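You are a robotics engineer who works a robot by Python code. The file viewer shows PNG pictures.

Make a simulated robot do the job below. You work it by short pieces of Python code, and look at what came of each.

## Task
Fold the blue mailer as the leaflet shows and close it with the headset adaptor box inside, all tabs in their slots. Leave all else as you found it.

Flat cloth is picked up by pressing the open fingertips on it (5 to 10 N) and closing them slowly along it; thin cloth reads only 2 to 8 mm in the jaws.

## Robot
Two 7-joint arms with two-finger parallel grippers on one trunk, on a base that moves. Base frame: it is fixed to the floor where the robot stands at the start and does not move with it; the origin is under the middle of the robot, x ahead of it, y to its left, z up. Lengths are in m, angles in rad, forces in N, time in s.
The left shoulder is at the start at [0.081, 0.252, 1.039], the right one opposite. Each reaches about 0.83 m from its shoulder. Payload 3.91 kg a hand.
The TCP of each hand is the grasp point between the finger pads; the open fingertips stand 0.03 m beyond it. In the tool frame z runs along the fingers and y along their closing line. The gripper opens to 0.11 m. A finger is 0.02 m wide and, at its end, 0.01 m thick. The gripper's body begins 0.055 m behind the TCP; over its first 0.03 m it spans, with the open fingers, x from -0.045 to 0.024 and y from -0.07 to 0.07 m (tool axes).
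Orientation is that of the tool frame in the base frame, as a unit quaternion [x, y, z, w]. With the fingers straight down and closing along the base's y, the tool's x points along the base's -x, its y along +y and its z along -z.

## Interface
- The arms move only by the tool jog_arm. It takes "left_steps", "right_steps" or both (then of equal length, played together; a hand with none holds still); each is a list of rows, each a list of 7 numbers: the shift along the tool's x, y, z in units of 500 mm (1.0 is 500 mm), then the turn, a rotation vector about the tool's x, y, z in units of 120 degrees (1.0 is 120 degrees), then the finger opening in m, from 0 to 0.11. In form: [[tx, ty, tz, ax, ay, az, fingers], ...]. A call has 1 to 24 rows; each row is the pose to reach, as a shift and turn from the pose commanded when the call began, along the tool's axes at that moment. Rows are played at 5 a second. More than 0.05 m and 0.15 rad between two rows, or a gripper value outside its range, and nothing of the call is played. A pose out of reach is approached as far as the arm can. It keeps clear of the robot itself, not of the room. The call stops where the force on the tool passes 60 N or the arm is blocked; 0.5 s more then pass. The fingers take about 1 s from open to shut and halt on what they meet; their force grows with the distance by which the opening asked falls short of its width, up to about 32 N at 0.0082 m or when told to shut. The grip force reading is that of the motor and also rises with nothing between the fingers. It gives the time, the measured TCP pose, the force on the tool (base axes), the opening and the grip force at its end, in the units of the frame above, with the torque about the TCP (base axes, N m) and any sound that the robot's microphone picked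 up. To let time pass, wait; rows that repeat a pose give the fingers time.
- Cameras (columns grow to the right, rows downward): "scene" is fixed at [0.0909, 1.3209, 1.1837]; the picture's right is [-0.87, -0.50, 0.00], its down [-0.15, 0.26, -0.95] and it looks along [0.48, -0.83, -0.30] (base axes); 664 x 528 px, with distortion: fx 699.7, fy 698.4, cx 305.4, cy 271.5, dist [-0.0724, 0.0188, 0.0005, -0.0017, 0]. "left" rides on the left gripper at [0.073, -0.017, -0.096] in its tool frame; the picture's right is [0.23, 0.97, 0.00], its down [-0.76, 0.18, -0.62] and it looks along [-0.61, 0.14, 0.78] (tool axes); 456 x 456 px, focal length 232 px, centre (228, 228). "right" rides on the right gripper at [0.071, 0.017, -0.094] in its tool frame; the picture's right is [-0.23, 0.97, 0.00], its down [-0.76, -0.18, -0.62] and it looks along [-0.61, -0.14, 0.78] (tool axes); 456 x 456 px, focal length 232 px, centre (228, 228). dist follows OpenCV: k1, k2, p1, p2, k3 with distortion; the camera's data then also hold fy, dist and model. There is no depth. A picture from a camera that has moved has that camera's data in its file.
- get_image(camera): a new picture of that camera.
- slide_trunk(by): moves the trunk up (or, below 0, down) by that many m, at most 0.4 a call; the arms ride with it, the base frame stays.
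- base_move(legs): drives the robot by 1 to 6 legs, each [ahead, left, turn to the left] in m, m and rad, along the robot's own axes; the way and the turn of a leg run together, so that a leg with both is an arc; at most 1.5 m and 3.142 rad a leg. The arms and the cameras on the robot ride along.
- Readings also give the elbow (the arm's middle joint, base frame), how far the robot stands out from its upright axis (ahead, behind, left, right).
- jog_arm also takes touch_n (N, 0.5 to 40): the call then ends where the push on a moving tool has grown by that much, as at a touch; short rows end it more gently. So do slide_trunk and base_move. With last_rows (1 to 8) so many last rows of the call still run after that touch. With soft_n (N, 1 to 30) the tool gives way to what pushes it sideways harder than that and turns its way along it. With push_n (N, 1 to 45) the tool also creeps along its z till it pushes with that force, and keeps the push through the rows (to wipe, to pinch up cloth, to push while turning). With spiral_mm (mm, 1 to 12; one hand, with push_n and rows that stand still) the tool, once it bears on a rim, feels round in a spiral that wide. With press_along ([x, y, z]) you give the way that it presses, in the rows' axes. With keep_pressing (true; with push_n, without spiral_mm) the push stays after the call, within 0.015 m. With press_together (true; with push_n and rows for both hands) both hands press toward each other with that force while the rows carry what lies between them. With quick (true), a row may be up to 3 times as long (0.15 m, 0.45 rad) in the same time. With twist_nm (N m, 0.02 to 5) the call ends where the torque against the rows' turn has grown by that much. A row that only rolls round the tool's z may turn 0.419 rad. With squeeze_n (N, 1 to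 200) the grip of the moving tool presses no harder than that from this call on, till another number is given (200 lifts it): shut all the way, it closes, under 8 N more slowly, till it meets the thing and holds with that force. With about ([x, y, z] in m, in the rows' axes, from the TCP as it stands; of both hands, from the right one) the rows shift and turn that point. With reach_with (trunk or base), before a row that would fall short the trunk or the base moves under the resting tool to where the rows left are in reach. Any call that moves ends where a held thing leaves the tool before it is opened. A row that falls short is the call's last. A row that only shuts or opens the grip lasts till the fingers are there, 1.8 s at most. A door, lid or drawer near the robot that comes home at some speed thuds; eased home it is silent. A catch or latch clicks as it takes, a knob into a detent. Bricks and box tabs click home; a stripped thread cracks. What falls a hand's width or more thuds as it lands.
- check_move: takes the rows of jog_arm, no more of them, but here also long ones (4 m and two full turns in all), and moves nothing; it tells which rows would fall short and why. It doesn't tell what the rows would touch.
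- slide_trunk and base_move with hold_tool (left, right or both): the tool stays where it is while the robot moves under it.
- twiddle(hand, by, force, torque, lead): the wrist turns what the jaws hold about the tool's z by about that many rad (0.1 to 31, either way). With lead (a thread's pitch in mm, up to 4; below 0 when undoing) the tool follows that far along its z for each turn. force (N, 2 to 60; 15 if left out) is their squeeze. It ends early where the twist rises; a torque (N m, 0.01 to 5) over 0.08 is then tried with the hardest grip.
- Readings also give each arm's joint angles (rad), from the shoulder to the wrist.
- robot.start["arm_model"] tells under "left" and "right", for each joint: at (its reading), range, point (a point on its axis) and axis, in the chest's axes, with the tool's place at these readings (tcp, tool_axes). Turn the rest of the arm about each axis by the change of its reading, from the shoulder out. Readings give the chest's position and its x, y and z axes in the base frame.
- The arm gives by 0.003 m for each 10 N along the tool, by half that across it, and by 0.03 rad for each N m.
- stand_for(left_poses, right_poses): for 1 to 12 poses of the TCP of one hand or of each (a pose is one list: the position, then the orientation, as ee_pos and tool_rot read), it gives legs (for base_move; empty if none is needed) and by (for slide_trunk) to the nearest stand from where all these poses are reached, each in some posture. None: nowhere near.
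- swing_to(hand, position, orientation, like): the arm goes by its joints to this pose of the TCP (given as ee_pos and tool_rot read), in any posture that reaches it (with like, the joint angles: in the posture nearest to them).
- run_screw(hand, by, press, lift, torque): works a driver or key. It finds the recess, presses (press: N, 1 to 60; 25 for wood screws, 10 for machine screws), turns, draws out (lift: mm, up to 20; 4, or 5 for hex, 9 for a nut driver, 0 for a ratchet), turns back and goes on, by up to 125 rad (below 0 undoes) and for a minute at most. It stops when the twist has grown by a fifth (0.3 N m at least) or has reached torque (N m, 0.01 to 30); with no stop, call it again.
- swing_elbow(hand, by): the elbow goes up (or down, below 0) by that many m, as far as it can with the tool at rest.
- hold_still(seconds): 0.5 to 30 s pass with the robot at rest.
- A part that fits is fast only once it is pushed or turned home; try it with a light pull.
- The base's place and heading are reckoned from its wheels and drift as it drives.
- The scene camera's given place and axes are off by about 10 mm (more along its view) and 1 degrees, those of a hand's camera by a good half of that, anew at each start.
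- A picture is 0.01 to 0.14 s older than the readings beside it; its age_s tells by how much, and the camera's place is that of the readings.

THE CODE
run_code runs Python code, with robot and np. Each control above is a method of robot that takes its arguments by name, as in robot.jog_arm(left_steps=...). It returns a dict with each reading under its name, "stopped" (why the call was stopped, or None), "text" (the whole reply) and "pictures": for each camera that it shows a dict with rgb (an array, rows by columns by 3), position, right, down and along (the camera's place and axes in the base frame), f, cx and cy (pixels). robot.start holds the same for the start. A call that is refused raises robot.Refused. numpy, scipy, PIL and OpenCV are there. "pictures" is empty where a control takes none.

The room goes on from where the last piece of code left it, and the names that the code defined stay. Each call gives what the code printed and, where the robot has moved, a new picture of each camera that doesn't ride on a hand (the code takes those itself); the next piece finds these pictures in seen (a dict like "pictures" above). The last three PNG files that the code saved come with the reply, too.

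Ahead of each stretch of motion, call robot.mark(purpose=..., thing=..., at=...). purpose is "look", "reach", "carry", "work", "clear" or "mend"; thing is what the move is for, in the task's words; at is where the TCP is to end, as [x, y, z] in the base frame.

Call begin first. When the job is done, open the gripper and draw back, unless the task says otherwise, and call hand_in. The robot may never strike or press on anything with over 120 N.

Request:
begin()

```text
The code runs in /workdir/runs/start0.
time_s: 0.0
left_ee_pos: [0.3218, 0.4736, 1.0348]
left_tool_rot: [0.0, 1.0, 0.0, 0.0]
left_wrist_force: [0.2, 0.6, -1.1]
left_ft_torque: [0.02, -0.05, -0.02]
left_opening: 0.11
left_finger_force: 0.1
left_joint angles: [1.201, 1.976, -0.241, 2.082, 2.065, -1.747, 0.382]
left_elbow: [0.0336, 0.5615, 1.1583]
right_ee_pos: [0.4239, 0.0832, 1.0987]
right_tool_rot: [0.0, 1.0, 0.0, 0.0]
right_wrist_force: [0.3, 0.1, 0.7]
right_ft_torque: [-0.02, -0.03, -0.02]
right_opening: 0.11
right_finger_force: 0.0
right_joint angles: [2.492, -0.091, -1.178, 1.33, -1.307, 1.984, -1.597]
right_elbow: [0.3894, -0.194, 1.1606]
trunk travel left (down, up): [-0.3, 0.214]
robot x, y, heading: [0.0015, 0.0015, 0.003]
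stands out: [0.478, 0.316, 0.636, 0.312]
chest position: [0.0636, -0.0003, 1.0501]
chest axes: [[0.8328, 0.0, -0.5536], [0.0, 1.0, 0.0], [0.5536, 0.0, 0.8328]]
at 0 s; pictures: scene
```

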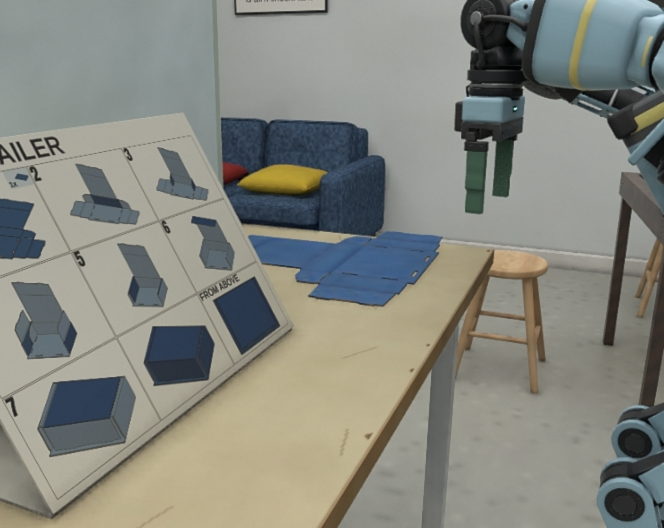

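```python
from PIL import Image
import cv2, json
print(robot.start.keys())
print(robot.start.get('text'))
def save(p,name,scale=2):
    im=Image.fromarray(p['rgb']); im=im.resize((int(im.width*scale),int(im.height*scale)),Image.LANCZOS); im.save(name)
r=robot.get_image(camera='left'); print(r.keys(), r['text'])
L0=r['pictures']['left']; save(L0,'l.png')
r=robot.get_image(camera='right'); R0=r['pictures']['right']; save(R0,'r.png')
r=robot.get_image(camera='scene'); S0=r['pictures']['scene']; save(S0,'s.png')
for p in (L0,R0,S0): print({k:v for k,v in p.items() if k!='rgb'})
print(robot.start['arm_model'])
```

```text
dict_keys(['stopped', 'text', 'time_s', 'left_ee_pos', 'left_tool_rot', 'left_wrist_force', 'left_ft_torque', 'left_opening', 'left_finger_force', 'left_joint angles', 'left_elbow', 'right_ee_pos', 'right_tool_rot', 'right_wrist_force', 'right_ft_torque', 'right_opening', 'right_finger_force', 'right_joint angles', 'right_elbow', 'trunk travel left (down, up)', 'robot x, y, heading', 'stands out', 'chest position', 'chest axes', 'pictures', 'arm_model'])
time_s: 0.0
left_ee_pos: [0.3218, 0.4736, 1.0348]
left_tool_rot: [0.0, 1.0, 0.0, 0.0]
left_wrist_force: [0.2, 0.6, -1.1]
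left_ft_torque: [0.02, -0.05, -0.02]
left_opening: 0.11
left_finger_force: 0.1
left_joint angles: [1.201, 1.976, -0.241, 2.082, 2.065, -1.747, 0.382]
left_elbow: [0.0336, 0.5615, 1.1583]
right_ee_pos: [0.4239, 0.0832, 1.0987]
right_tool_rot: [0.0, 1.0, 0.0, 0.0]
right_wrist_force: [0.3, 0.1, 0.7]
right_ft_torque: [-0.02, -0.03, -0.02]
right_opening: 0.11
right_finger_force: 0.0
right_joint angles: [2.492, -0.091, -1.178, 1.33, -1.307, 1.984, -1.597]
right_elbow: [0.3894, -0.194, 1.1606]
trunk travel left (down, up): [-0.3, 0.214]
robot x, y, heading: [0.0015, 0.0015, 0.003]
stands out: [0.478, 0.316, 0.636, 0.312]
chest position: [0.0636, -0.0003, 1.0501]
chest axes: [[0.8328, 0.0, -0.5536], [0.0, 1.0, 0.0], [0.5536, 0.0, 0.8328]]
dict_keys(['stopped', 'text', 'taken', 'pictures']) taken
{'position': array([0.249 , 0.4554, 1.1309]), 'right': array([-0.2264,  0.9741,  0.0011]), 'down': array([0.7618, 0.1764, 0.6234]), 'along': array([ 0.607 ,  0.1421, -0.7819]), 'f': 231.8, 'cx': 228.0, 'cy': 228.0, 'age_s': 0.037}
{'position': array([0.3527, 0.0991, 1.1923]), 'right': array([ 0.228 ,  0.9736, -0.    ]), 'down': array([ 0.7618, -0.1784,  0.6228]), 'along': array([ 0.6065, -0.142 , -0.7824]), 'f': 231.8, 'cx': 228.0, 'cy': 228.0, 'age_s': 0.032}
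{'position': array([0.0909, 1.3209, 1.1837]), 'right': array([-0.8665, -0.4992,  0.    ]), 'down': array([-0.1504,  0.261 , -0.9535]), 'along': array([ 0.476 , -0.8262, -0.3013]), 'f': 699.7, 'cx': 305.4, 'cy': 271.5, 'fy': 698.4, 'dist': array([-0.0724,  0.0188,  0.0005, -0.0017,  0.    ]), 'model': 'radial', 'age_s': 0.086}
{'left': {'at': [1.20079, 1.97484, -0.24068, 2.08253, 2.06403, -1.7462, 0.38293], 'range': [[-1.15192, 2.96706], [-0.40143, 2.56563], [-2.56563, 2.56563], [0.03491, 2.51327], [-2.86234, 2.86234], [-2.00713, 2.00713], [-3.00197, 3.00197]], 'point': [[0.02, 0.182, 0.0], [0.02, 0.252, 0.0], [-0.0166, 0.3438, 0.0142], [-0.0853, 0.5608, 0.0721], [-0.0215, 0.55, 0.1519], [0.1172, 0.473, 0.2879], [0.1476, 0.4731, 0.2421]], 'axis': [[0.0, -1.0, 0.0], [0.3616, 0.0, 0.9323], [0.3666, -0.9195, -0.1422], [0.7463, 0.3818, -0.5451], [-0.6639, 0.3685, -0.6508], [-0.3114, -0.9274, -0.2074], [-0.5536, -0.0003, 0.8328]], 'slides': [False, False, False, False, False, False, False], 'tcp': [0.2224, 0.4731, 0.1296], 'tool_axes': [[-0.8328, 0.0005, -0.5536], [0.0002, 1.0, 0.0006], [0.5536, 0.0003, -0.8328]]}, 'right': {'at': [2.49268, -0.09111, -1.17827, 1.33064, -1.30778, 1.98426, -1.59715], 'range': [[-1.15192, 2.96706], [-0.40143, 2.56563], [-2.56563, 2.56563], [0.03491, 2.51327], [-2.86234, 2.86234], [-2.00713, 2.00713], [-3.00197, 3.00197]], 'point': [[0.02, -0.182, 0.0], [0.02, -0.252, 0.0], [0.0801, -0.2429, 0.0792], [0.2096, -0.1941, 0.269], [0.2098, -0.108, 0.3251], [0.1676, 0.0832, 0.3979], [0.1981, 0.0832, 0.3521]], 'axis': [[0.0, -1.0, 0.0], [0.7967, 0.0, -0.6044], [0.6019, 0.091, 0.7934], [-0.715, -0.381, 0.5861], [-0.2023, 0.9153, 0.3482], [-0.8321, 0.0269, -0.554], [0.5542, 0.0001, -0.8324]], 'slides': [False, False, False, False, False, False, False], 'tcp':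 [0.2729, 0.0832, 0.2397], 'tool_axes': [[-0.8324, 0.0005, -0.5542], [0.0004, 1.0, 0.0004], [0.5542, 0.0001, -0.8324]]}}
at 0 s; pictures: l.png, r.png, s.png
```

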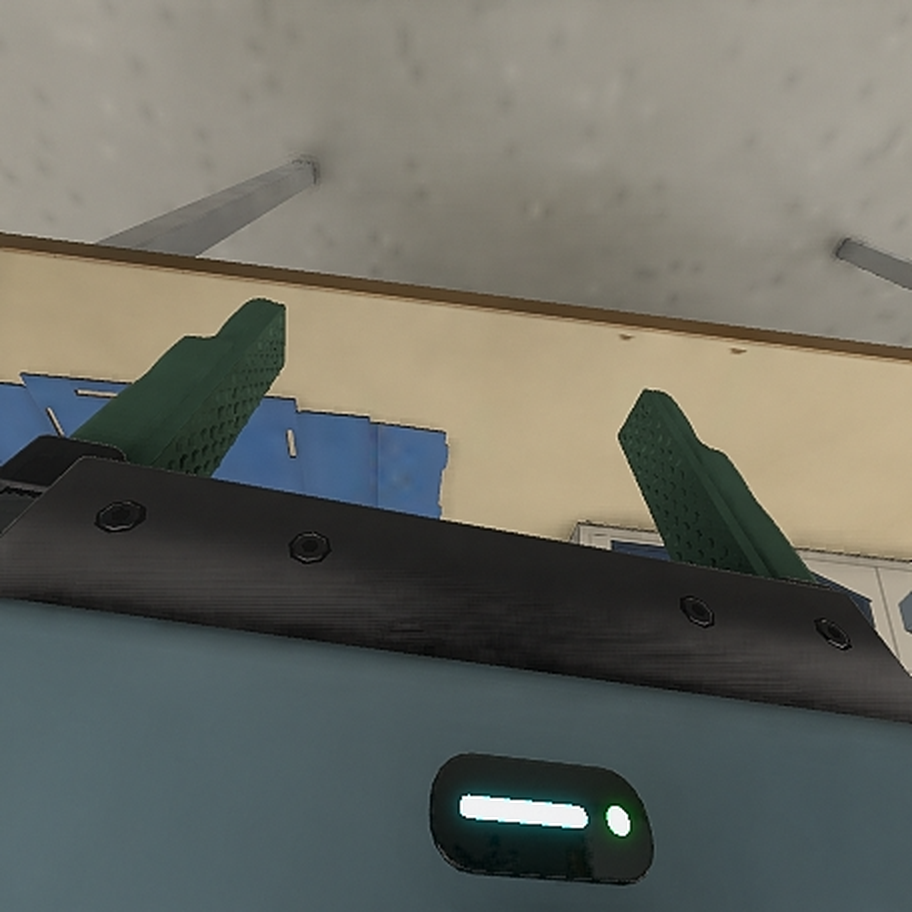

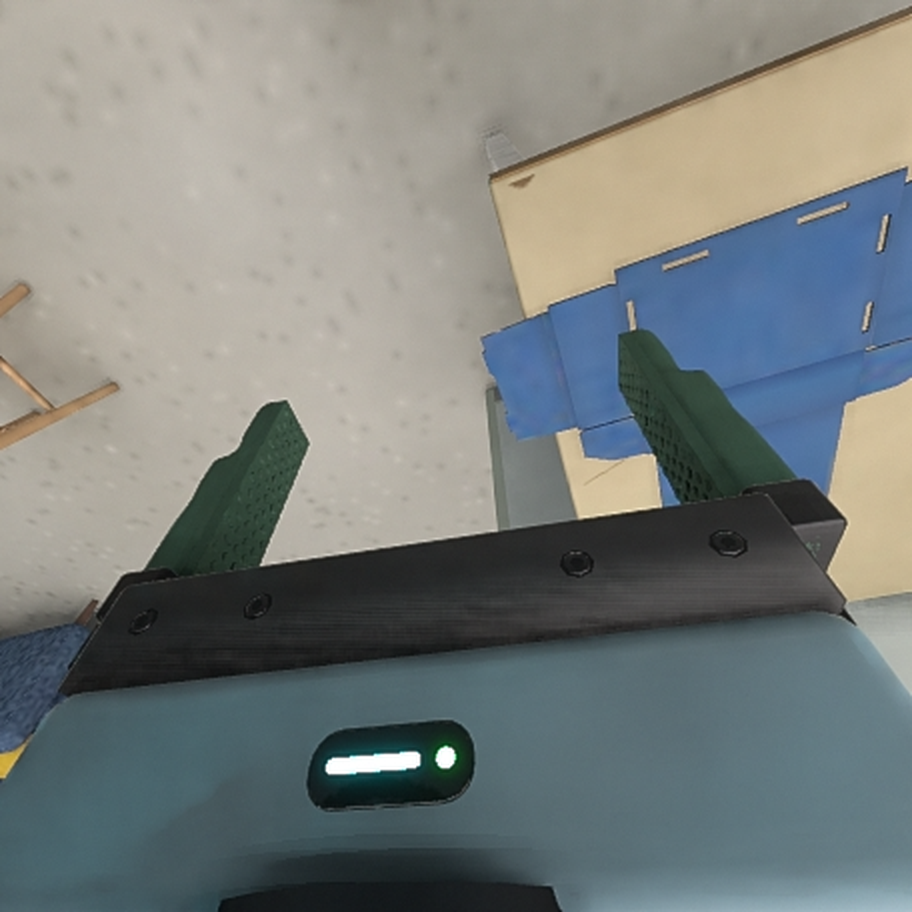

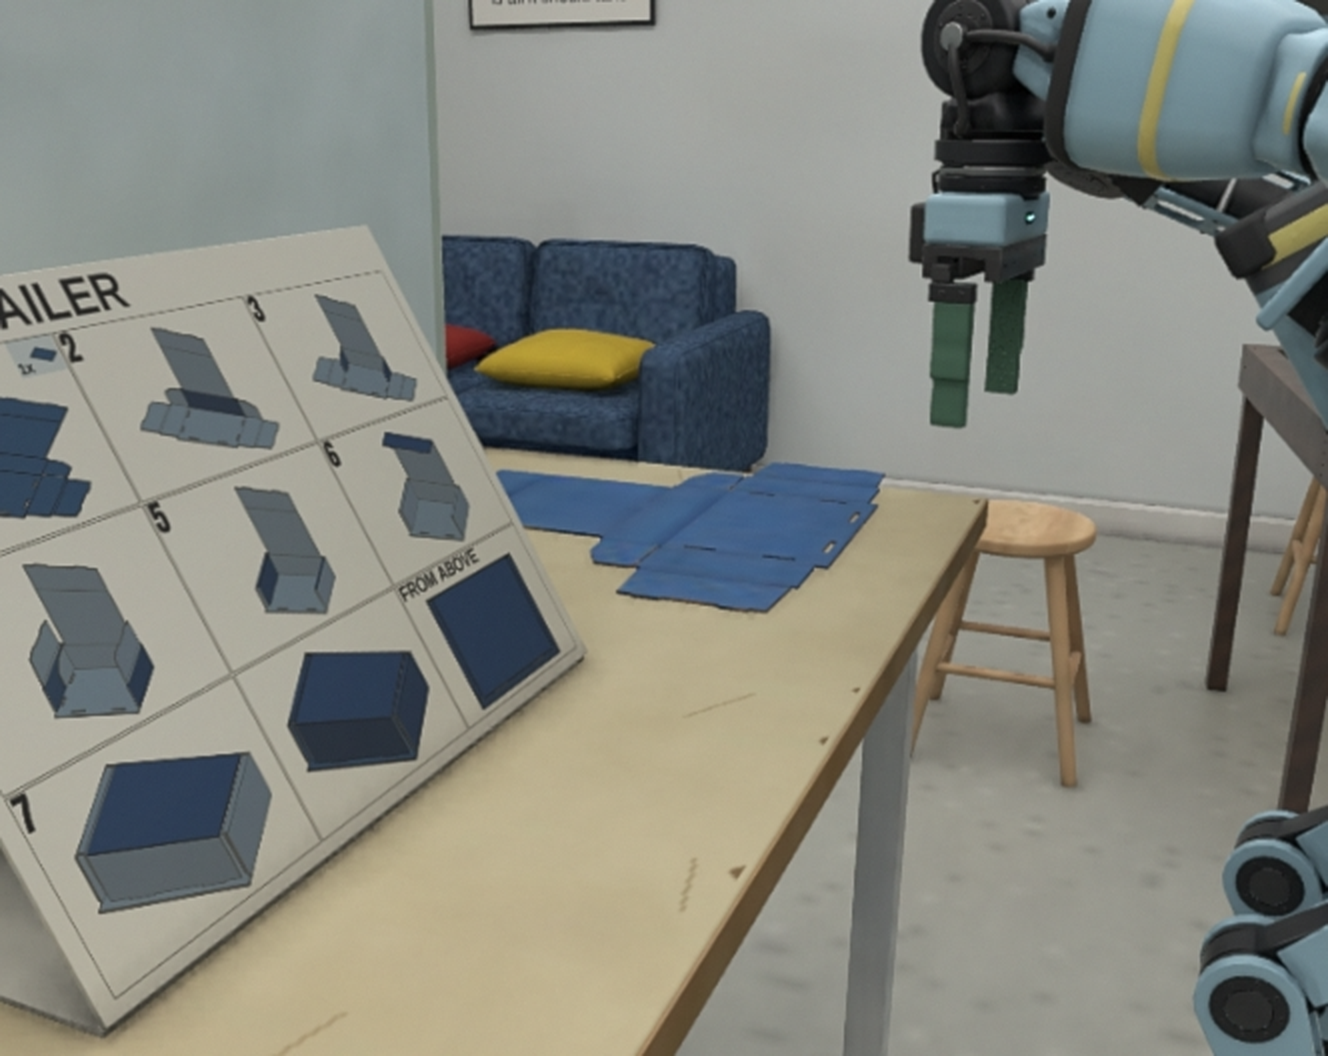

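```python
def crop(p,box,scale,name):
    im=Image.fromarray(p['rgb'] if isinstance(p,dict) else p).crop(box); im=im.resize((int(im.width*scale),int(im.height*scale)),Image.BICUBIC); im.save(name)
crop(S0,(0,130,260,300),5,'a.png')
crop(S0,(0,260,300,480),4.5,'b.png')
crop(S0,(230,210,460,320),6,'c.png')
```

```text
at 0 s; pictures: a.png, b.png, c.png
```

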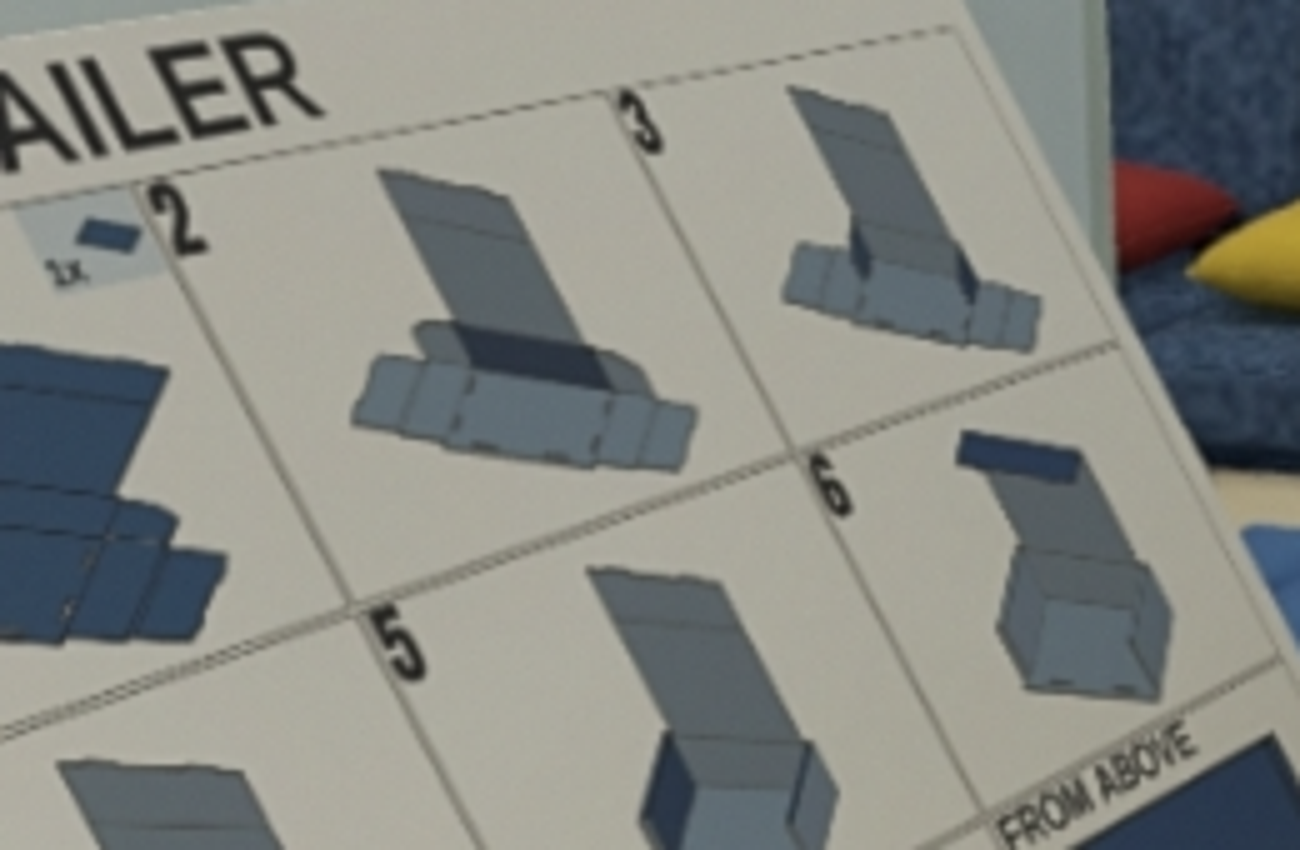

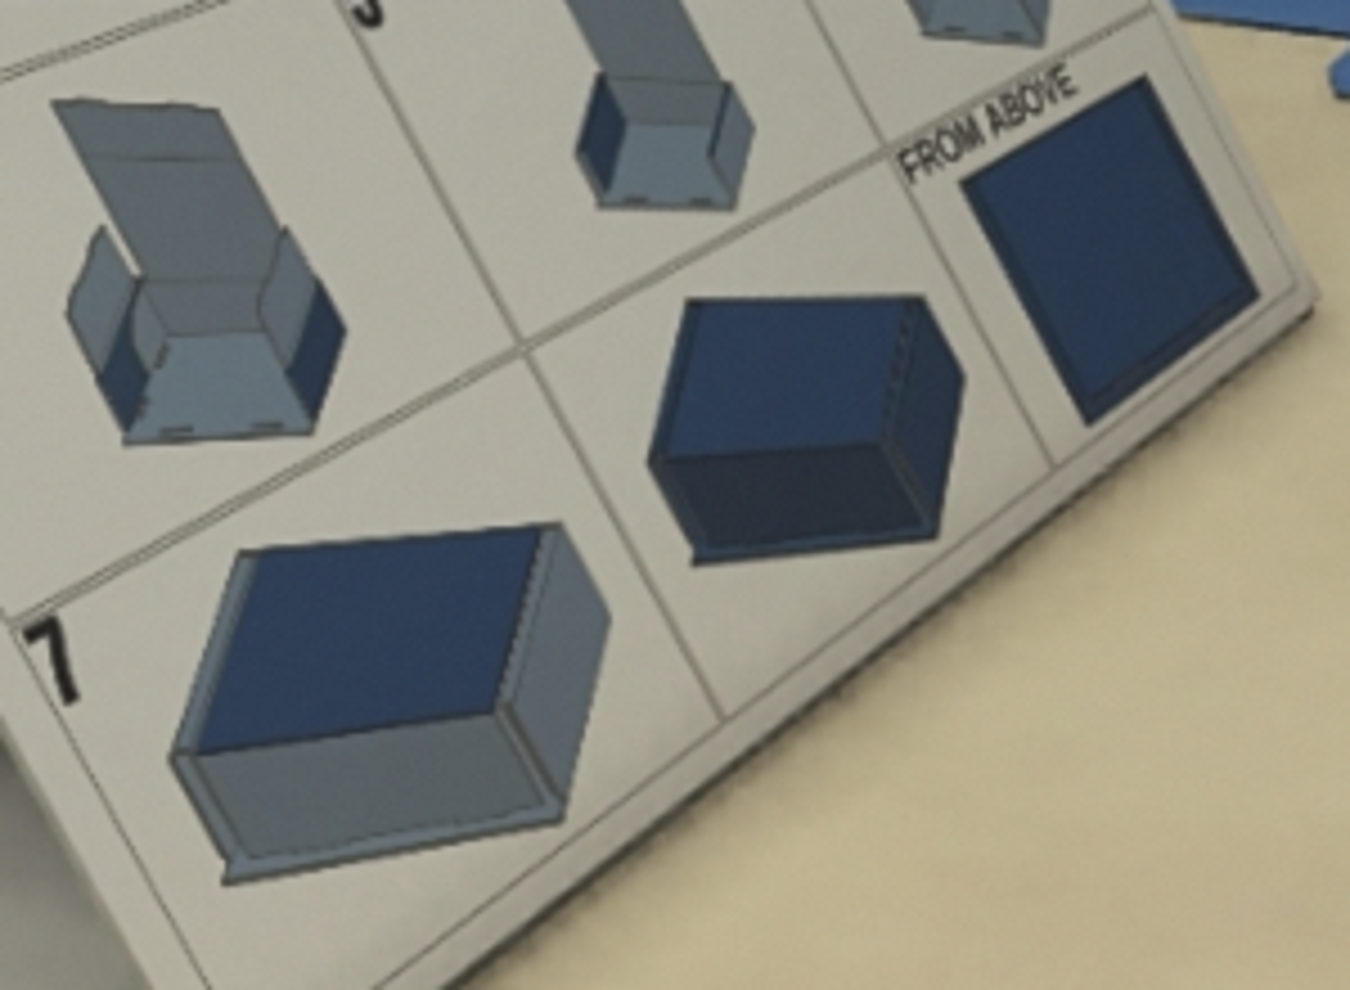

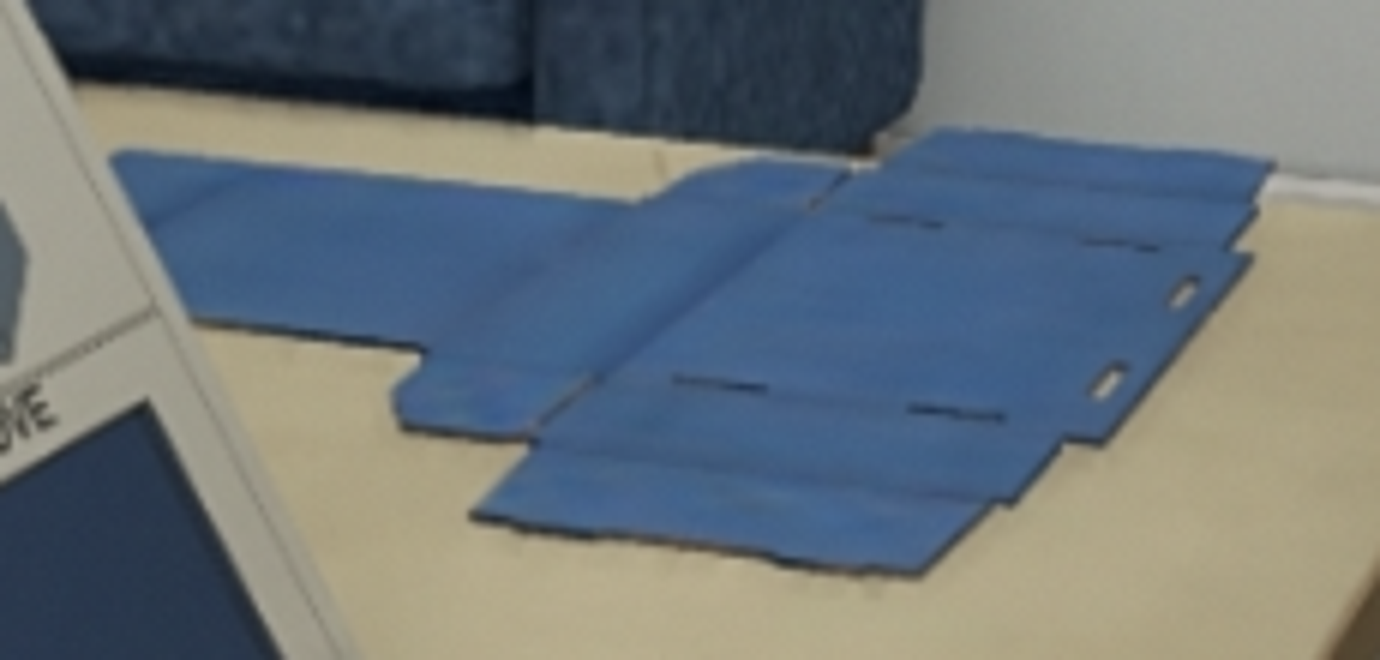

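```python
from scipy.spatial.transform import Rotation as Rot
np.set_printoptions(precision=4,suppress=True,linewidth=160)
def KD(p):
    K=np.array([[p['f'],0,p['cx']],[0,p.get('fy',p['f']),p['cy']],[0,0,1.]])
    D=np.array(p.get('dist',np.zeros(5)),float)
    return K,D
def Rc(p):
    M=np.stack([p['right'],p['down'],p['along']],1)
    u,_,vt=np.linalg.svd(M); return u@vt
def ray(p,uv):
    K,D=KD(p)
    x=cv2.undistortPoints(np.array([[uv]],float),K,D)[0,0]
    d=Rc(p)@np.array([x[0],x[1],1.]); return np.array(p['position'],float),d/np.linalg.norm(d)
def proj(p,P):
    P=np.atleast_2d(np.array(P,float)); K,D=KD(p)
    Q=(P-p['position'])@Rc(p)
    uv,_=cv2.projectPoints(Q,np.zeros(3),np.zeros(3),K,D)
    return uv[:,0]
def onz(p,uv,z):
    o,d=ray(p,uv); return o+d*(z-o[2])/d[2]
def tri(*obs):
    A=np.zeros((3,3));b=np.zeros(3);rs=[]
    for p,uv in obs:
        o,d=ray(p,uv);M=np.eye(3)-np.outer(d,d);A+=M;b+=M@o;rs.append((o,M))
    X=np.linalg.solve(A,b)
    return X,[round(float(np.linalg.norm(M@(X-o))),4) for o,M in rs]
print(tri((R0,(245,89)),(S0,(493,249.5))))
print(tri((R0,(308,135)),(S0,(438.7,252.7))))
print(tri((R0,(453,84)),(S0,(414.2,283.5)),(L0,(148,199.5))))
print(tri((L0,(222.5,216)),(S0,(383.5,305.5))))
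print(tri((L0,(11,186.5)),(S0,(438.7,252.7)),(R0,(308,135))))
crop(R0,(220,50,456,300),5,'a.png')
crop(L0,(0,150,300,290),4.5,'b.png')
```

```text
(array([0.4011, 0.1097, 0.8452]), [0.0016, 0.0016])
(array([0.4769, 0.187 , 0.8481]), [0.0022, 0.0022])
(array([0.4517, 0.3756, 0.8442]), [0.0078, 0.0068, 0.0083])
(array([0.445 , 0.493 , 0.8525]), [0.0, 0.0])
(array([0.4757, 0.19  , 0.8436]), [0.0071, 0.0046, 0.0051])
at 0 s; pictures: a.png, b.png
```

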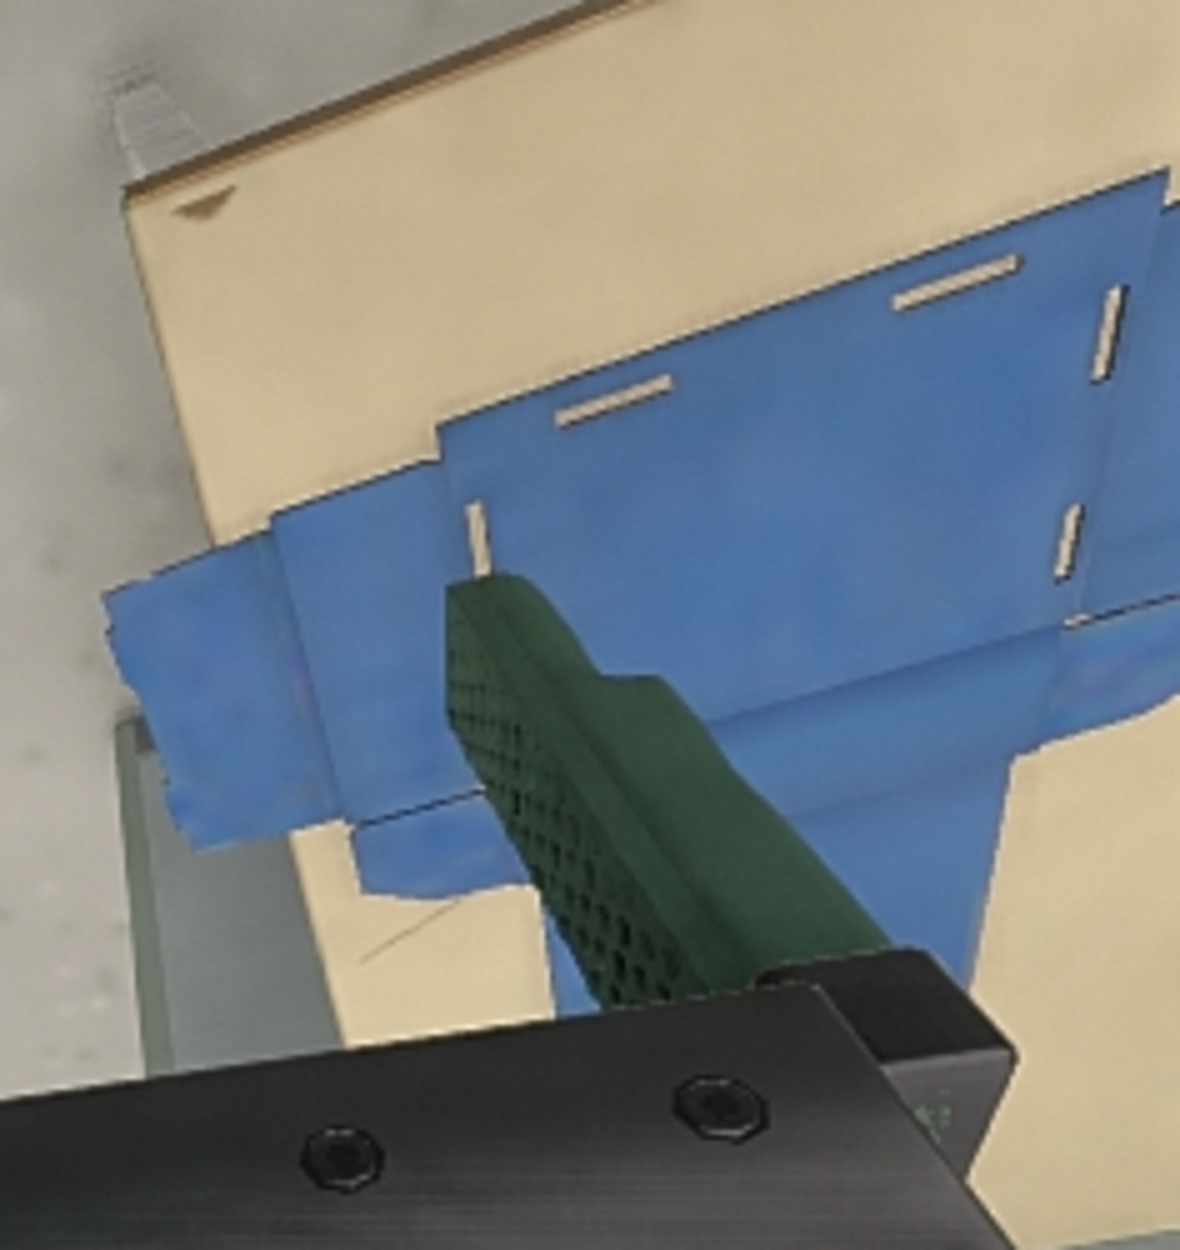

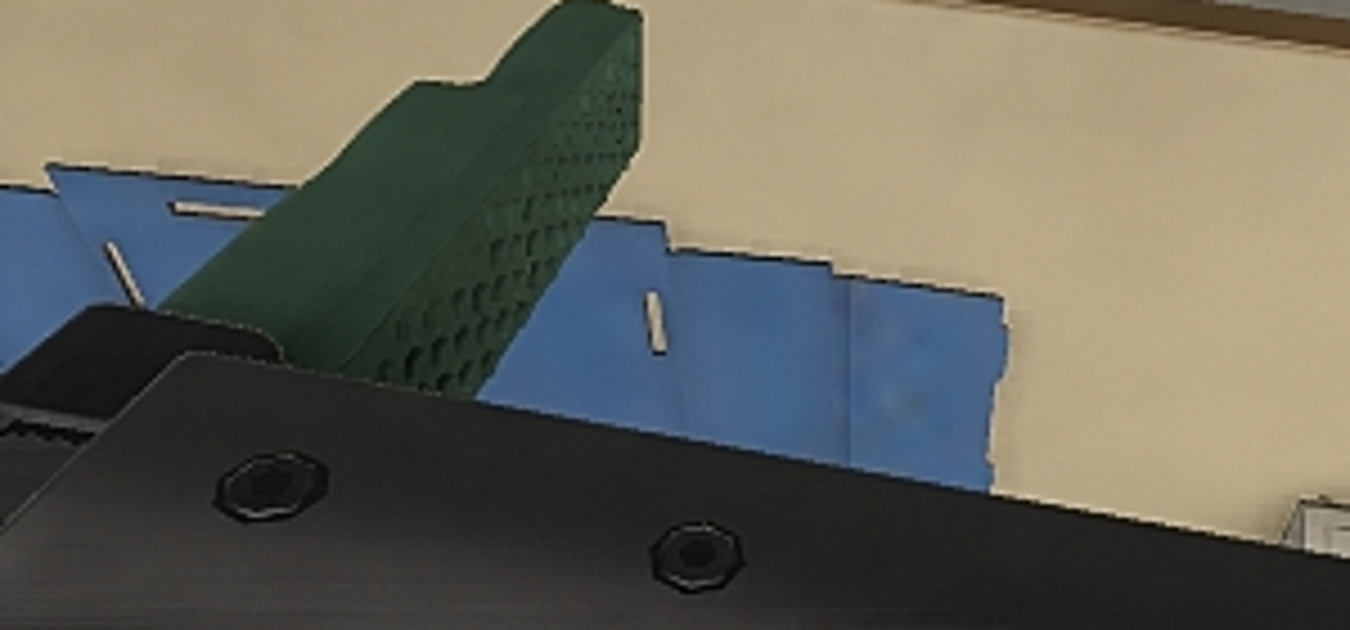

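```python
from PIL import ImageDraw
def topview(p,z,xr=(0.35,1.0),yr=(0.0,0.65),res=0.0006,name=None,grid=0.05):
    xs=np.arange(xr[1],xr[0],-res); ys=np.arange(yr[1],yr[0],-res)
    X,Y=np.meshgrid(xs,ys,indexing='ij')
    P=np.stack([X,Y,np.full_like(X,z)],-1).reshape(-1,3)
    Q=(P-p['position'])@Rc(p); K,D=KD(p)
    ok=Q[:,2]>0.01
    x=Q[:,0]/np.maximum(Q[:,2],0.01);y=Q[:,1]/np.maximum(Q[:,2],0.01);r2=x*x+y*y
    ok&=r2<2.5
    f=1+D[0]*r2+D[1]*r2*r2
    xd=x*f+2*D[2]*x*y+D[3]*(r2+2*x*x); yd=y*f+D[2]*(r2+2*y*y)+2*D[3]*x*y
    u=np.where(ok,K[0,0]*xd+K[0,2],-10).reshape(X.shape).astype(np.float32); v=np.where(ok,K[1,1]*yd+K[1,2],-10).reshape(X.shape).astype(np.float32)
    im=Image.fromarray(cv2.remap(p['rgb'],u,v,cv2.INTER_CUBIC)); d=ImageDraw.Draw(im)
    if grid:
        for gx in np.arange(np.ceil(xr[0]/grid)*grid,xr[1],grid):
            for gy in np.arange(np.ceil(yr[0]/grid)*grid,yr[1],grid):
                r_=(xr[1]-gx)/res;c=(yr[1]-gy)/res
                d.line([(c-3,r_),(c+3,r_)],fill=(255,0,0));d.line([(c,r_-3),(c,r_+3)],fill=(255,0,0))
            d.text((2,(xr[1]-gx)/res-5),'%.2f'%gx,fill=(255,255,0))
        for gy in np.arange(np.ceil(yr[0]/grid)*grid,yr[1],grid): d.text(((yr[1]-gy)/res-10,2),'%.2f'%gy,fill=(255,255,0))
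    if name: im.save(name)
    return im
topview(R0,0.847,name='a.png');topview(S0,0.847,name='b.png',xr=(0.35,1.1),yr=(0,1.1),res=0.0009);topview(L0,0.847,name='c.png',xr=(0.35,0.75),yr=(0.1,0.9));
```

```text
at 0 s; pictures: a.png, b.png, c.png
```

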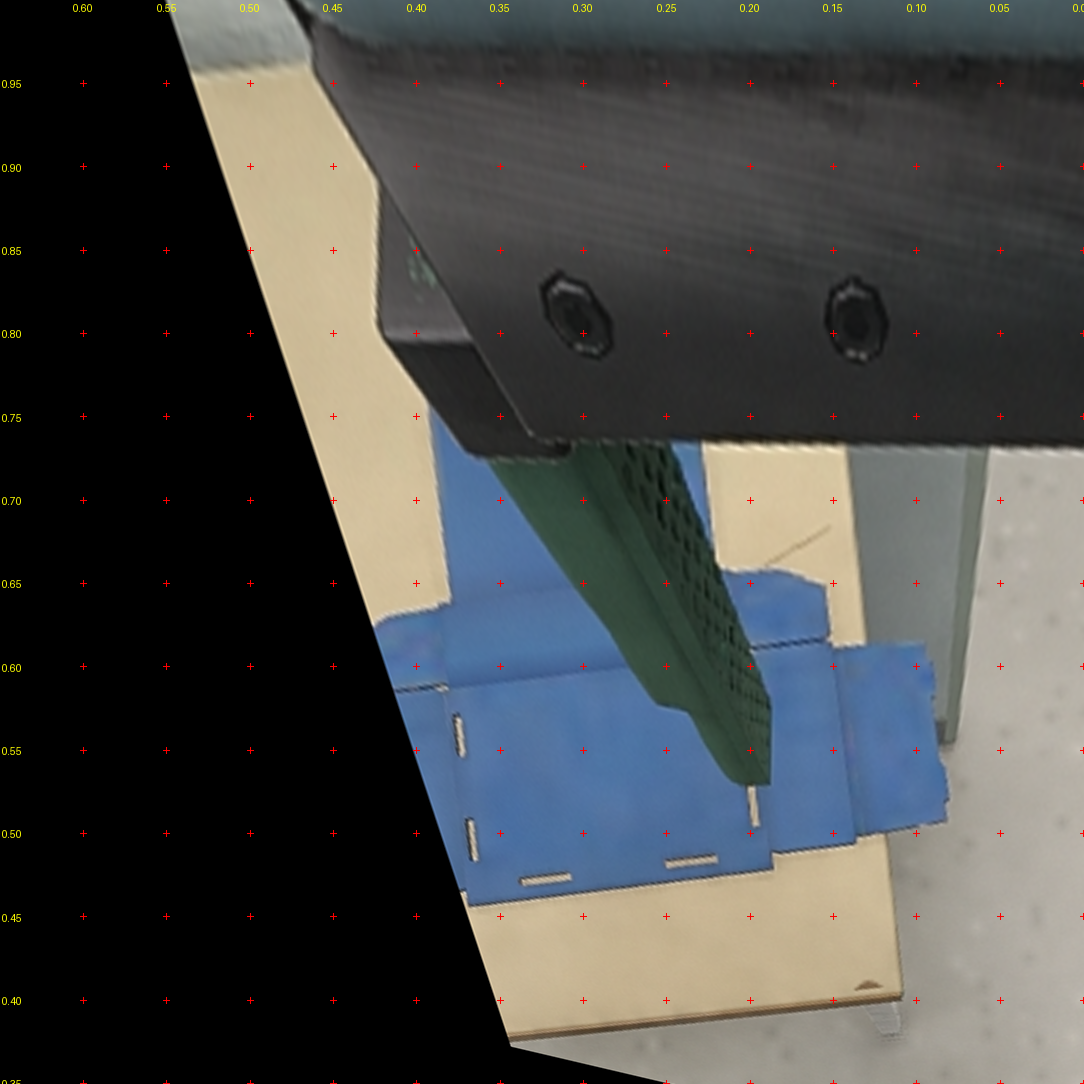

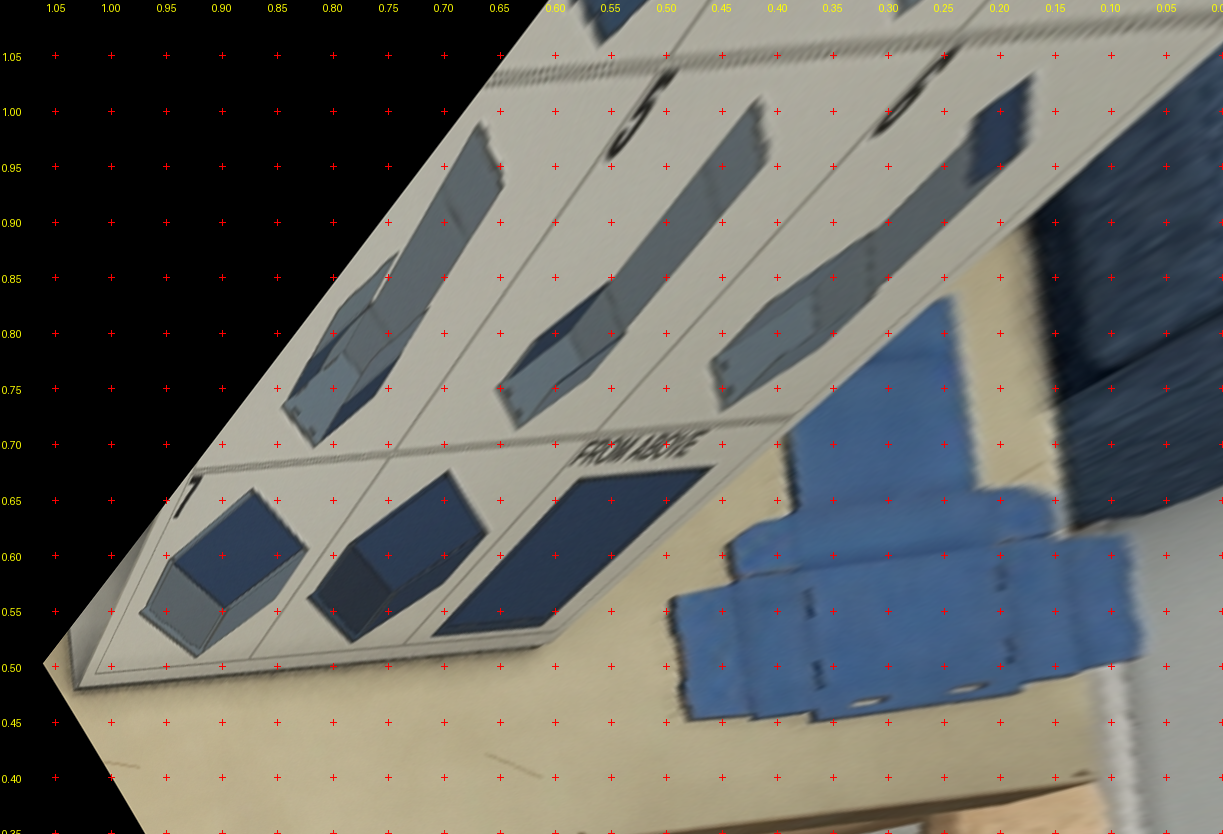

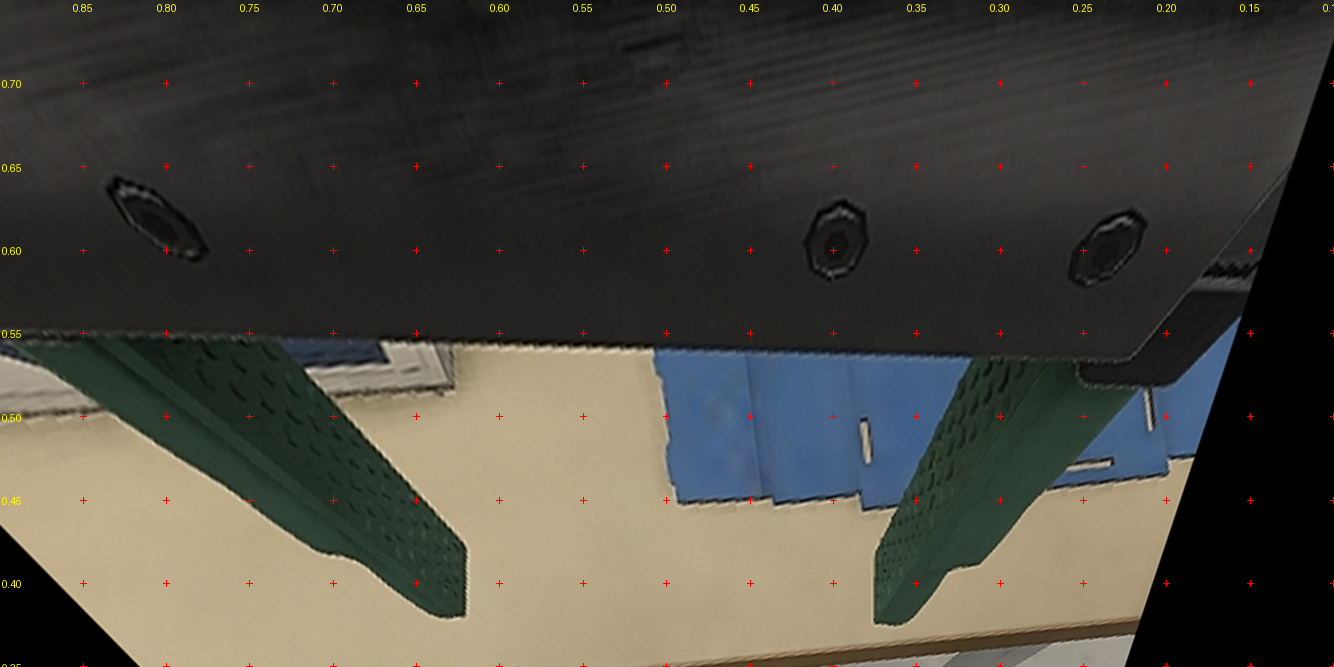

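```python
print('legs',onz(L0,(155,82),0),onz(L0,(422,124),0),onz(R0,(246,66),0))
AM=robot.start['arm_model']
def rotv(v): return Rot.from_rotvec(v).as_matrix()
def fk_chest(h,q,allpts=False):
    m=AM[h]; R=np.eye(3); t=np.zeros(3); pts=[];axs=[]
    for i in range(7):
        a=np.array(m['axis'][i]);a/=np.linalg.norm(a);p=np.array(m['point'][i])
        pts.append(R@p+t);axs.append(R@a)
        Ri=rotv(a*(q[i]-m['at'][i])); t=R@(p-Ri@p)+t; R=R@Ri
    T=np.array(m['tool_axes']).T
    if allpts: return R@np.array(m['tcp'])+t,R@T,np.array(pts),np.array(axs)
    return R@np.array(m['tcp'])+t,R@T
st=robot.start
def chest(st): return np.array(st['chest position']),np.array(st['chest axes']).T
cp,cR=chest(st)
for h in ('left','right'):
    p,R,pts,axs=fk_chest(h,st[h+'_joint angles'],True)
    print(h,cR@p+cp,st[h+'_ee_pos']);print(cR@R);print(pts@cR.T+cp)
    print('upper',np.linalg.norm(pts[3]-pts[1]),'fore',np.linalg.norm(pts[5]-pts[3]),'hand',np.linalg.norm(p-pts[5]))
def ik(h,P,Rt,q0,cp,cR,it=80):
    q=np.array(q0,float);rg=np.array(AM[h]['range']);Pc=cR.T@(P-cp);Rc_=cR.T@Rt;mid=rg.mean(1);hw=(rg[:,1]-rg[:,0])/2
    for k in range(it):
        p,R,pts,axs=fk_chest(h,q,True)
        e=np.r_[Pc-p,0.3*Rot.from_matrix(Rc_@R.T).as_rotvec()]
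        J=np.vstack([np.cross(axs,p-pts).T,0.3*axs.T])
        Ji=J.T@np.linalg.inv(J@J.T+1e-4*np.eye(6))
        g=-((q-mid)/hw)**5*0.15
        dq=Ji@e+((np.eye(7)-Ji@J)@g if k<it-10 else 0)
        n=np.abs(dq).max()
        if n>0.3:dq*=0.3/n
        q=np.clip(q+dq,rg[:,0]+0.02,rg[:,1]-0.02)
    p,R,pts,axs=fk_chest(h,q,True)
    err=np.linalg.norm(np.r_[Pc-p,0.3*Rot.from_matrix(Rc_@R.T).as_rotvec()])
    return q,err,cR@pts[3]+cp
import inspect
print([a for a in dir(robot) if not a.startswith('_')])
```

```text
legs [0.4401 0.1899 0.    ] [0.3297 1.3916 0.    ] [0.4425 0.1562 0.    ]
left [0.3202 0.473  1.0352] [0.3218, 0.4736, 1.0348]
[[-1.      0.0004 -0.001 ]
 [ 0.0004  1.      0.0004]
 [ 0.001   0.0005 -1.    ]]
[[0.0803 0.1817 1.039 ]
 [0.0803 0.2517 1.039 ]
 [0.0576 0.3435 1.0712]
 [0.0322 0.5604 1.1576]
 [0.1296 0.5497 1.1888]
 [0.3205 0.4729 1.2252]
 [0.3204 0.473  1.1703]]
upper 0.33413162072643315 fore 0.3086822500237719 hand 0.19006825090151755
right [0.4236 0.0829 1.0985] [0.4239, 0.0832, 1.0987]
[[-1.      0.001  -0.0009]
 [ 0.0009  1.      0.0008]
 [ 0.0009  0.0009 -1.    ]]
[[ 0.0803 -0.1823  1.039 ]
 [ 0.0803 -0.2523  1.039 ]
 [ 0.1742 -0.2432  1.0717]
 [ 0.3872 -0.1944  1.1579]
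 [ 0.4185 -0.1084  1.2045]
 [ 0.4238  0.0828  1.2886]
 [ 0.4238  0.0828  1.2336]]
upper 0.3341580011201278 fore 0.30866567636856335 hand 0.19004033782312948
['Refused', 'start']
at 0 s; pictures: none, as the robot has not moved
```

```python
X,Y,Z=np.eye(3)
def unit(v): v=np.array(v,float); return v/np.linalg.norm(v)
def ori(z,x):
    z=unit(z);x=np.array(x,float);x=unit(x-z*(x@z));return np.stack([x,np.cross(z,x),z],1)
def cs(d): return np.cos(np.radians(d)),np.sin(np.radians(d))
def pose_of(s,h): return np.array(s[h+'_ee_pos'],float),Rot.from_quat(s[h+'_tool_rot']).as_matrix()
def row(p0,R0,p,R,g):
    return list(R0.T@(p-p0)/0.5)+list(Rot.from_matrix(R0.T@R).as_rotvec()/np.radians(120))+[float(g)]
def track(h,poses,q0,cp=cp,cR=cR,n=6):
    q=np.array(q0);pp,RR=fk_chest(h,q);pp=cR@pp+cp;RR=cR@RR
    for name,P,Rt in poses:
        rv=Rot.from_matrix(Rt@RR.T).as_rotvec();m=0
        for k in range(1,n+1):
            q,e,el=ik(h,pp+(P-pp)*k/n,rotv(rv*k/n)@RR,q,cp,cR,it=25);m=max(m,e)
        print(name.ljust(8),np.round(q,2),'err %.3f'%m,'elbow',np.round(el,2));pp,RR=P,Rt
    return q
D=0.55;zt=0.847
def wingposes(s,sg):
    out=[]
    for a,b in ((0,0),(45,0),(90,0),(90,45),(90,90),(90,125),(90,160)):
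        c1,s1=cs(a);c2,s2=cs(a+b);d=np.array([0,s*c2,s2])
        out.append(('w%d_%d'%(a,b),np.array([D-0.035,s*(0.091+0.052*c1),zt+0.052*s1])+0.035*d,ori(X,sg*d)))
    return out
c,s_=cs(35)
Rpeg=ori([0,c,-s_],[0,s_,c]);Lpeg=ori([0,-c,-s_],[0,-s_,c]);Rdown=ori(-Z,-X)
seqR=[('peg0',np.array([D+0.175,-0.09,zt+0.005]),Rpeg),('peg90',np.array([D+0.1,-0.09,zt+0.1]),Rpeg),('ear',np.array([D+0.06,-0.12,zt+0.045]),Rpeg),('hold',np.array([D+0.02,-0.05,zt+0.025]),Rpeg)]
for sg in(-1,1):
    print('right',sg);track('right',seqR+wingposes(-1,sg),st['right_joint angles'])
c4,s4=cs(40)
seqL=[('hold0',np.array([D+0.11,0.1,zt+0.025]),ori([s4,0,-c4],-X)),('hold1',np.array([D,0,zt+0.025]),ori([s4,0,-c4],-X)),('ear0',np.array([D+0.11,0.15,zt+0.045]),Lpeg),('ear',np.array([D+0.06,0.12,zt+0.045]),Lpeg)]
for sg in(-1,1):
    print('left',sg);track('left',seqL+wingposes(1,sg),st['left_joint angles'])
```

```text
right -1
peg0     [ 1.99  0.14 -1.27  0.32 -0.92  1.39 -1.53] err 0.008 elbow [ 0.41 -0.27  0.99]
peg90    [ 2.01  0.51 -1.23  1.15 -0.99  1.22 -1.05] err 0.000 elbow [ 0.38 -0.39  1.01]
ear      [ 1.86  0.67 -1.2   1.38 -1.03  1.14 -1.05] err 0.000 elbow [ 0.35 -0.44  0.97]
hold     [ 1.8   0.62 -1.22  1.57 -1.19  0.99 -0.86] err 0.000 elbow [ 0.35 -0.42  0.95]
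w0_0     [ 2.36  0.47 -2.55  2.42 -2.84  1.89  0.78] err 0.200 elbow [ 0.38 -0.39  1.08]
w45_0    [ 2.71  0.1  -2.55  2.39 -2.84  1.84  0.4 ] err 0.086 elbow [ 0.38 -0.27  1.19]
w90_0    [ 2.7   0.06 -2.48  2.32 -2.84  1.83 -0.53] err 0.036 elbow [ 0.38 -0.25  1.19]
w90_45   [ 2.67 -0.02 -2.45  2.26 -2.8   1.85 -1.31] err 0.000 elbow [ 0.38 -0.23  1.18]
w90_90   [ 2.64 -0.13 -2.51  2.2  -2.75  1.84 -1.99] err 0.000 elbow [ 0.38 -0.19  1.17]
w90_125  [ 2.6  -0.16 -2.55  2.18 -2.76  1.86 -2.55] err 0.009 elbow [ 0.38 -0.18  1.16]
w90_160  [ 2.63 -0.23 -2.55  2.2  -2.73  1.84 -2.98] err 0.065 elbow [ 0.38 -0.16  1.16]
right 1
peg0     [ 1.99  0.14 -1.27  0.32 -0.92  1.39 -1.53] err 0.008 elbow [ 0.41 -0.27  0.99]
peg90    [ 2.01  0.51 -1.23  1.15 -0.99  1.22 -1.05] err 0.000 elbow [ 0.38 -0.39  1.01]
ear      [ 1.86  0.67 -1.2   1.38 -1.03  1.14 -1.05] err 0.000 elbow [ 0.35 -0.44  0.97]
hold     [ 1.8   0.62 -1.22  1.57 -1.19  0.99 -0.86] err 0.000 elbow [ 0.35 -0.42  0.95]
w0_0     [ 0.84  0.65 -0.84  2.29 -0.76 -1.12 -0.35] err 0.000 elbow [ 0.17 -0.44  0.77]
w45_0    [ 0.98  0.55 -0.84  2.38 -0.62 -1.28 -1.34] err 0.000 elbow [ 0.21 -0.41  0.77]
w90_0    [ 1.2   0.4  -1.04  2.32 -0.63 -1.49 -2.12] err 0.000 elbow [ 0.28 -0.36  0.79]
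w90_45   [ 1.65  0.45 -1.5   2.26 -0.49 -1.75 -2.52] err 0.000 elbow [ 0.35 -0.37  0.89]
w90_90   [ 2.22  0.27 -2.12  2.2  -0.09 -1.94 -2.65] err 0.000 elbow [ 0.41 -0.32  1.04]
w90_125  [ 2.51 -0.04 -2.48  2.18  0.26 -1.91 -2.72] err 0.000 elbow [ 0.4  -0.22  1.13]
w90_160  [ 2.63 -0.23 -2.55  2.2   0.41 -1.84 -2.98] err 0.064 elbow [ 0.38 -0.16  1.16]
left -1
hold0    [-0.88  2.55  1.37  1.66  0.96 -1.2   1.38] err 0.092 elbow [0.37 0.41 1.06]
hold1    [-0.95  2.55  1.47  1.96  0.87 -1.57  1.72] err 0.185 elbow [0.37 0.41 1.05]
ear0     [-1.02  2.54  1.52  1.05  2.51 -1.15  1.78] err 0.137 elbow [0.37 0.41 1.03]
ear      [-0.97  2.44  1.43  1.38  2.51 -0.95  1.89] err 0.000 elbow [0.35 0.44 1.04]
w0_0     [-1.13  2.35  1.26  2.33 -0.59 -1.7   2.98] err 0.178 elbow [0.33 0.47 0.99]
w45_0    [-1.07  2.44  1.14  2.38 -0.36 -1.75  2.64] err 0.127 elbow [0.35 0.44 1.  ]
w90_0    [-1.1   2.55  1.29  2.33 -0.26 -1.86  1.75] err 0.049 elbow [0.37 0.41 1.  ]
w90_45   [-1.13  2.55  1.32  2.28 -0.29 -1.89  0.93] err 0.095 elbow [0.37 0.41 0.99]
w90_90   [-1.13  2.55  1.26  2.24 -0.33 -1.91  0.19] err 0.123 elbow [0.37 0.41 0.99]
w90_125  [-1.13  2.55  1.21  2.22 -0.35 -1.91 -0.37] err 0.123 elbow [0.37 0.42 0.99]
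w90_160  [-1.13  2.55  1.16  2.22 -0.38 -1.88 -0.94] err 0.117 elbow [0.37 0.42 0.98]
left 1
hold0    [-0.88  2.55  1.37  1.66  0.96 -1.2   1.38] err 0.092 elbow [0.37 0.41 1.06]
hold1    [-0.95  2.55  1.47  1.96  0.87 -1.57  1.72] err 0.185 elbow [0.37 0.41 1.05]
ear0     [-1.02  2.54  1.52  1.05  2.51 -1.15  1.78] err 0.137 elbow [0.37 0.41 1.03]
ear      [-0.97  2.44  1.43  1.38  2.51 -0.95  1.89] err 0.000 elbow [0.35 0.44 1.04]
w0_0     [-1.13  2.35  1.26  2.33  2.55  1.7   2.98] err 0.174 elbow [0.33 0.47 0.99]
w45_0    [-1.13  2.42  1.21  2.38  2.76  1.72  2.58] err 0.127 elbow [0.34 0.45 0.99]
w90_0    [-1.13  2.55  1.34  2.33  2.84  1.84  1.7 ] err 0.045 elbow [0.37 0.41 0.99]
w90_45   [-1.13  2.55  1.33  2.28  2.84  1.89  0.92] err 0.094 elbow [0.37 0.41 0.99]
w90_90   [-1.13  2.55  1.27  2.24  2.82  1.91  0.19] err 0.123 elbow [0.37 0.41 0.99]
w90_125  [-1.13  2.55  1.21  2.22  2.79  1.91 -0.37] err 0.122 elbow [0.37 0.42 0.99]
w90_160  [-1.13  2.55  1.16  2.22  2.76  1.88 -0.94] err 0.117 elbow [0.37 0.42 0.98]
at 0 s; pictures: none, as the robot has not moved
```

```python
def sols(h,P,Rt,n=30,cp=cp,cR=cR,seed=0):
    rg=np.array(AM[h]['range']);rs=np.random.RandomState(seed);out=[]
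    for k in range(n):
        q0=rg[:,0]+(rg[:,1]-rg[:,0])*rs.rand(7);q0[0]=rs.uniform(0,1.5);q0[1]=rs.uniform(0.1,1.2);q0[2]=rs.uniform(-1,1)
        q,e,el=ik(h,P,Rt,q0,cp,cR,it=60)
        if e<0.002 and not any(np.abs(q-o[0]).max()<0.4 for o in out): out.append((q,el))
    return out
for h,s in(('right',-1),('left',1)):
  for sg in(-1,1):
    w=wingposes(s,sg)
    print(h,sg)
    for q,el in sols(h,w[3][1],w[3][2],n=10): print('  ',np.round(q,2),np.round(el,2))
```

```text
right -1
   [ 0.91  0.13 -0.81  2.26 -0.78 -1.24 -0.04] [ 0.2  -0.27  0.73]
   [ 2.63  0.03 -2.41  2.26 -2.84  1.87 -1.38] [ 0.39 -0.24  1.17]
   [ 0.61 -0.24 -0.56  2.26  2.37  0.87  2.68] [ 0.11 -0.16  0.72]
right 1
   [ 1.69  0.46 -1.55  2.26 -0.46 -1.77 -2.48] [ 0.36 -0.37  0.9 ]
   [ 2.63  0.03 -2.41  2.26 -2.84  1.87  1.77] [ 0.39 -0.24  1.17]
   [ 0.82  0.04 -0.74  2.26  2.35  1.14 -0.14] [ 0.18 -0.25  0.72]
   [ 0.58 -0.28 -0.54  2.26 -0.76 -0.84  2.64] [ 0.1  -0.15  0.72]
left -1
   [ 0.9   0.13 -0.81  2.26 -0.78 -1.24 -0.04] [0.2  0.27 0.73]
   [ 2.63  0.03 -2.41  2.26 -2.84  1.87 -1.38] [0.39 0.24 1.17]
   [ 0.6  -0.24 -0.56  2.26  2.37  0.88  2.68] [0.11 0.16 0.72]
left 1
   [ 1.69  0.46 -1.55  2.26 -0.46 -1.77 -2.48] [0.36 0.37 0.9 ]
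   [ 2.63  0.03 -2.41  2.26 -2.84  1.87  1.77] [0.39 0.24 1.17]
   [ 0.82  0.04 -0.74  2.26  2.35  1.14 -0.14] [0.18 0.25 0.72]
   [ 0.58 -0.28 -0.54  2.26 -0.76 -0.84  2.64] [0.1  0.15 0.72]
at 0 s; pictures: none, as the robot has not moved
```

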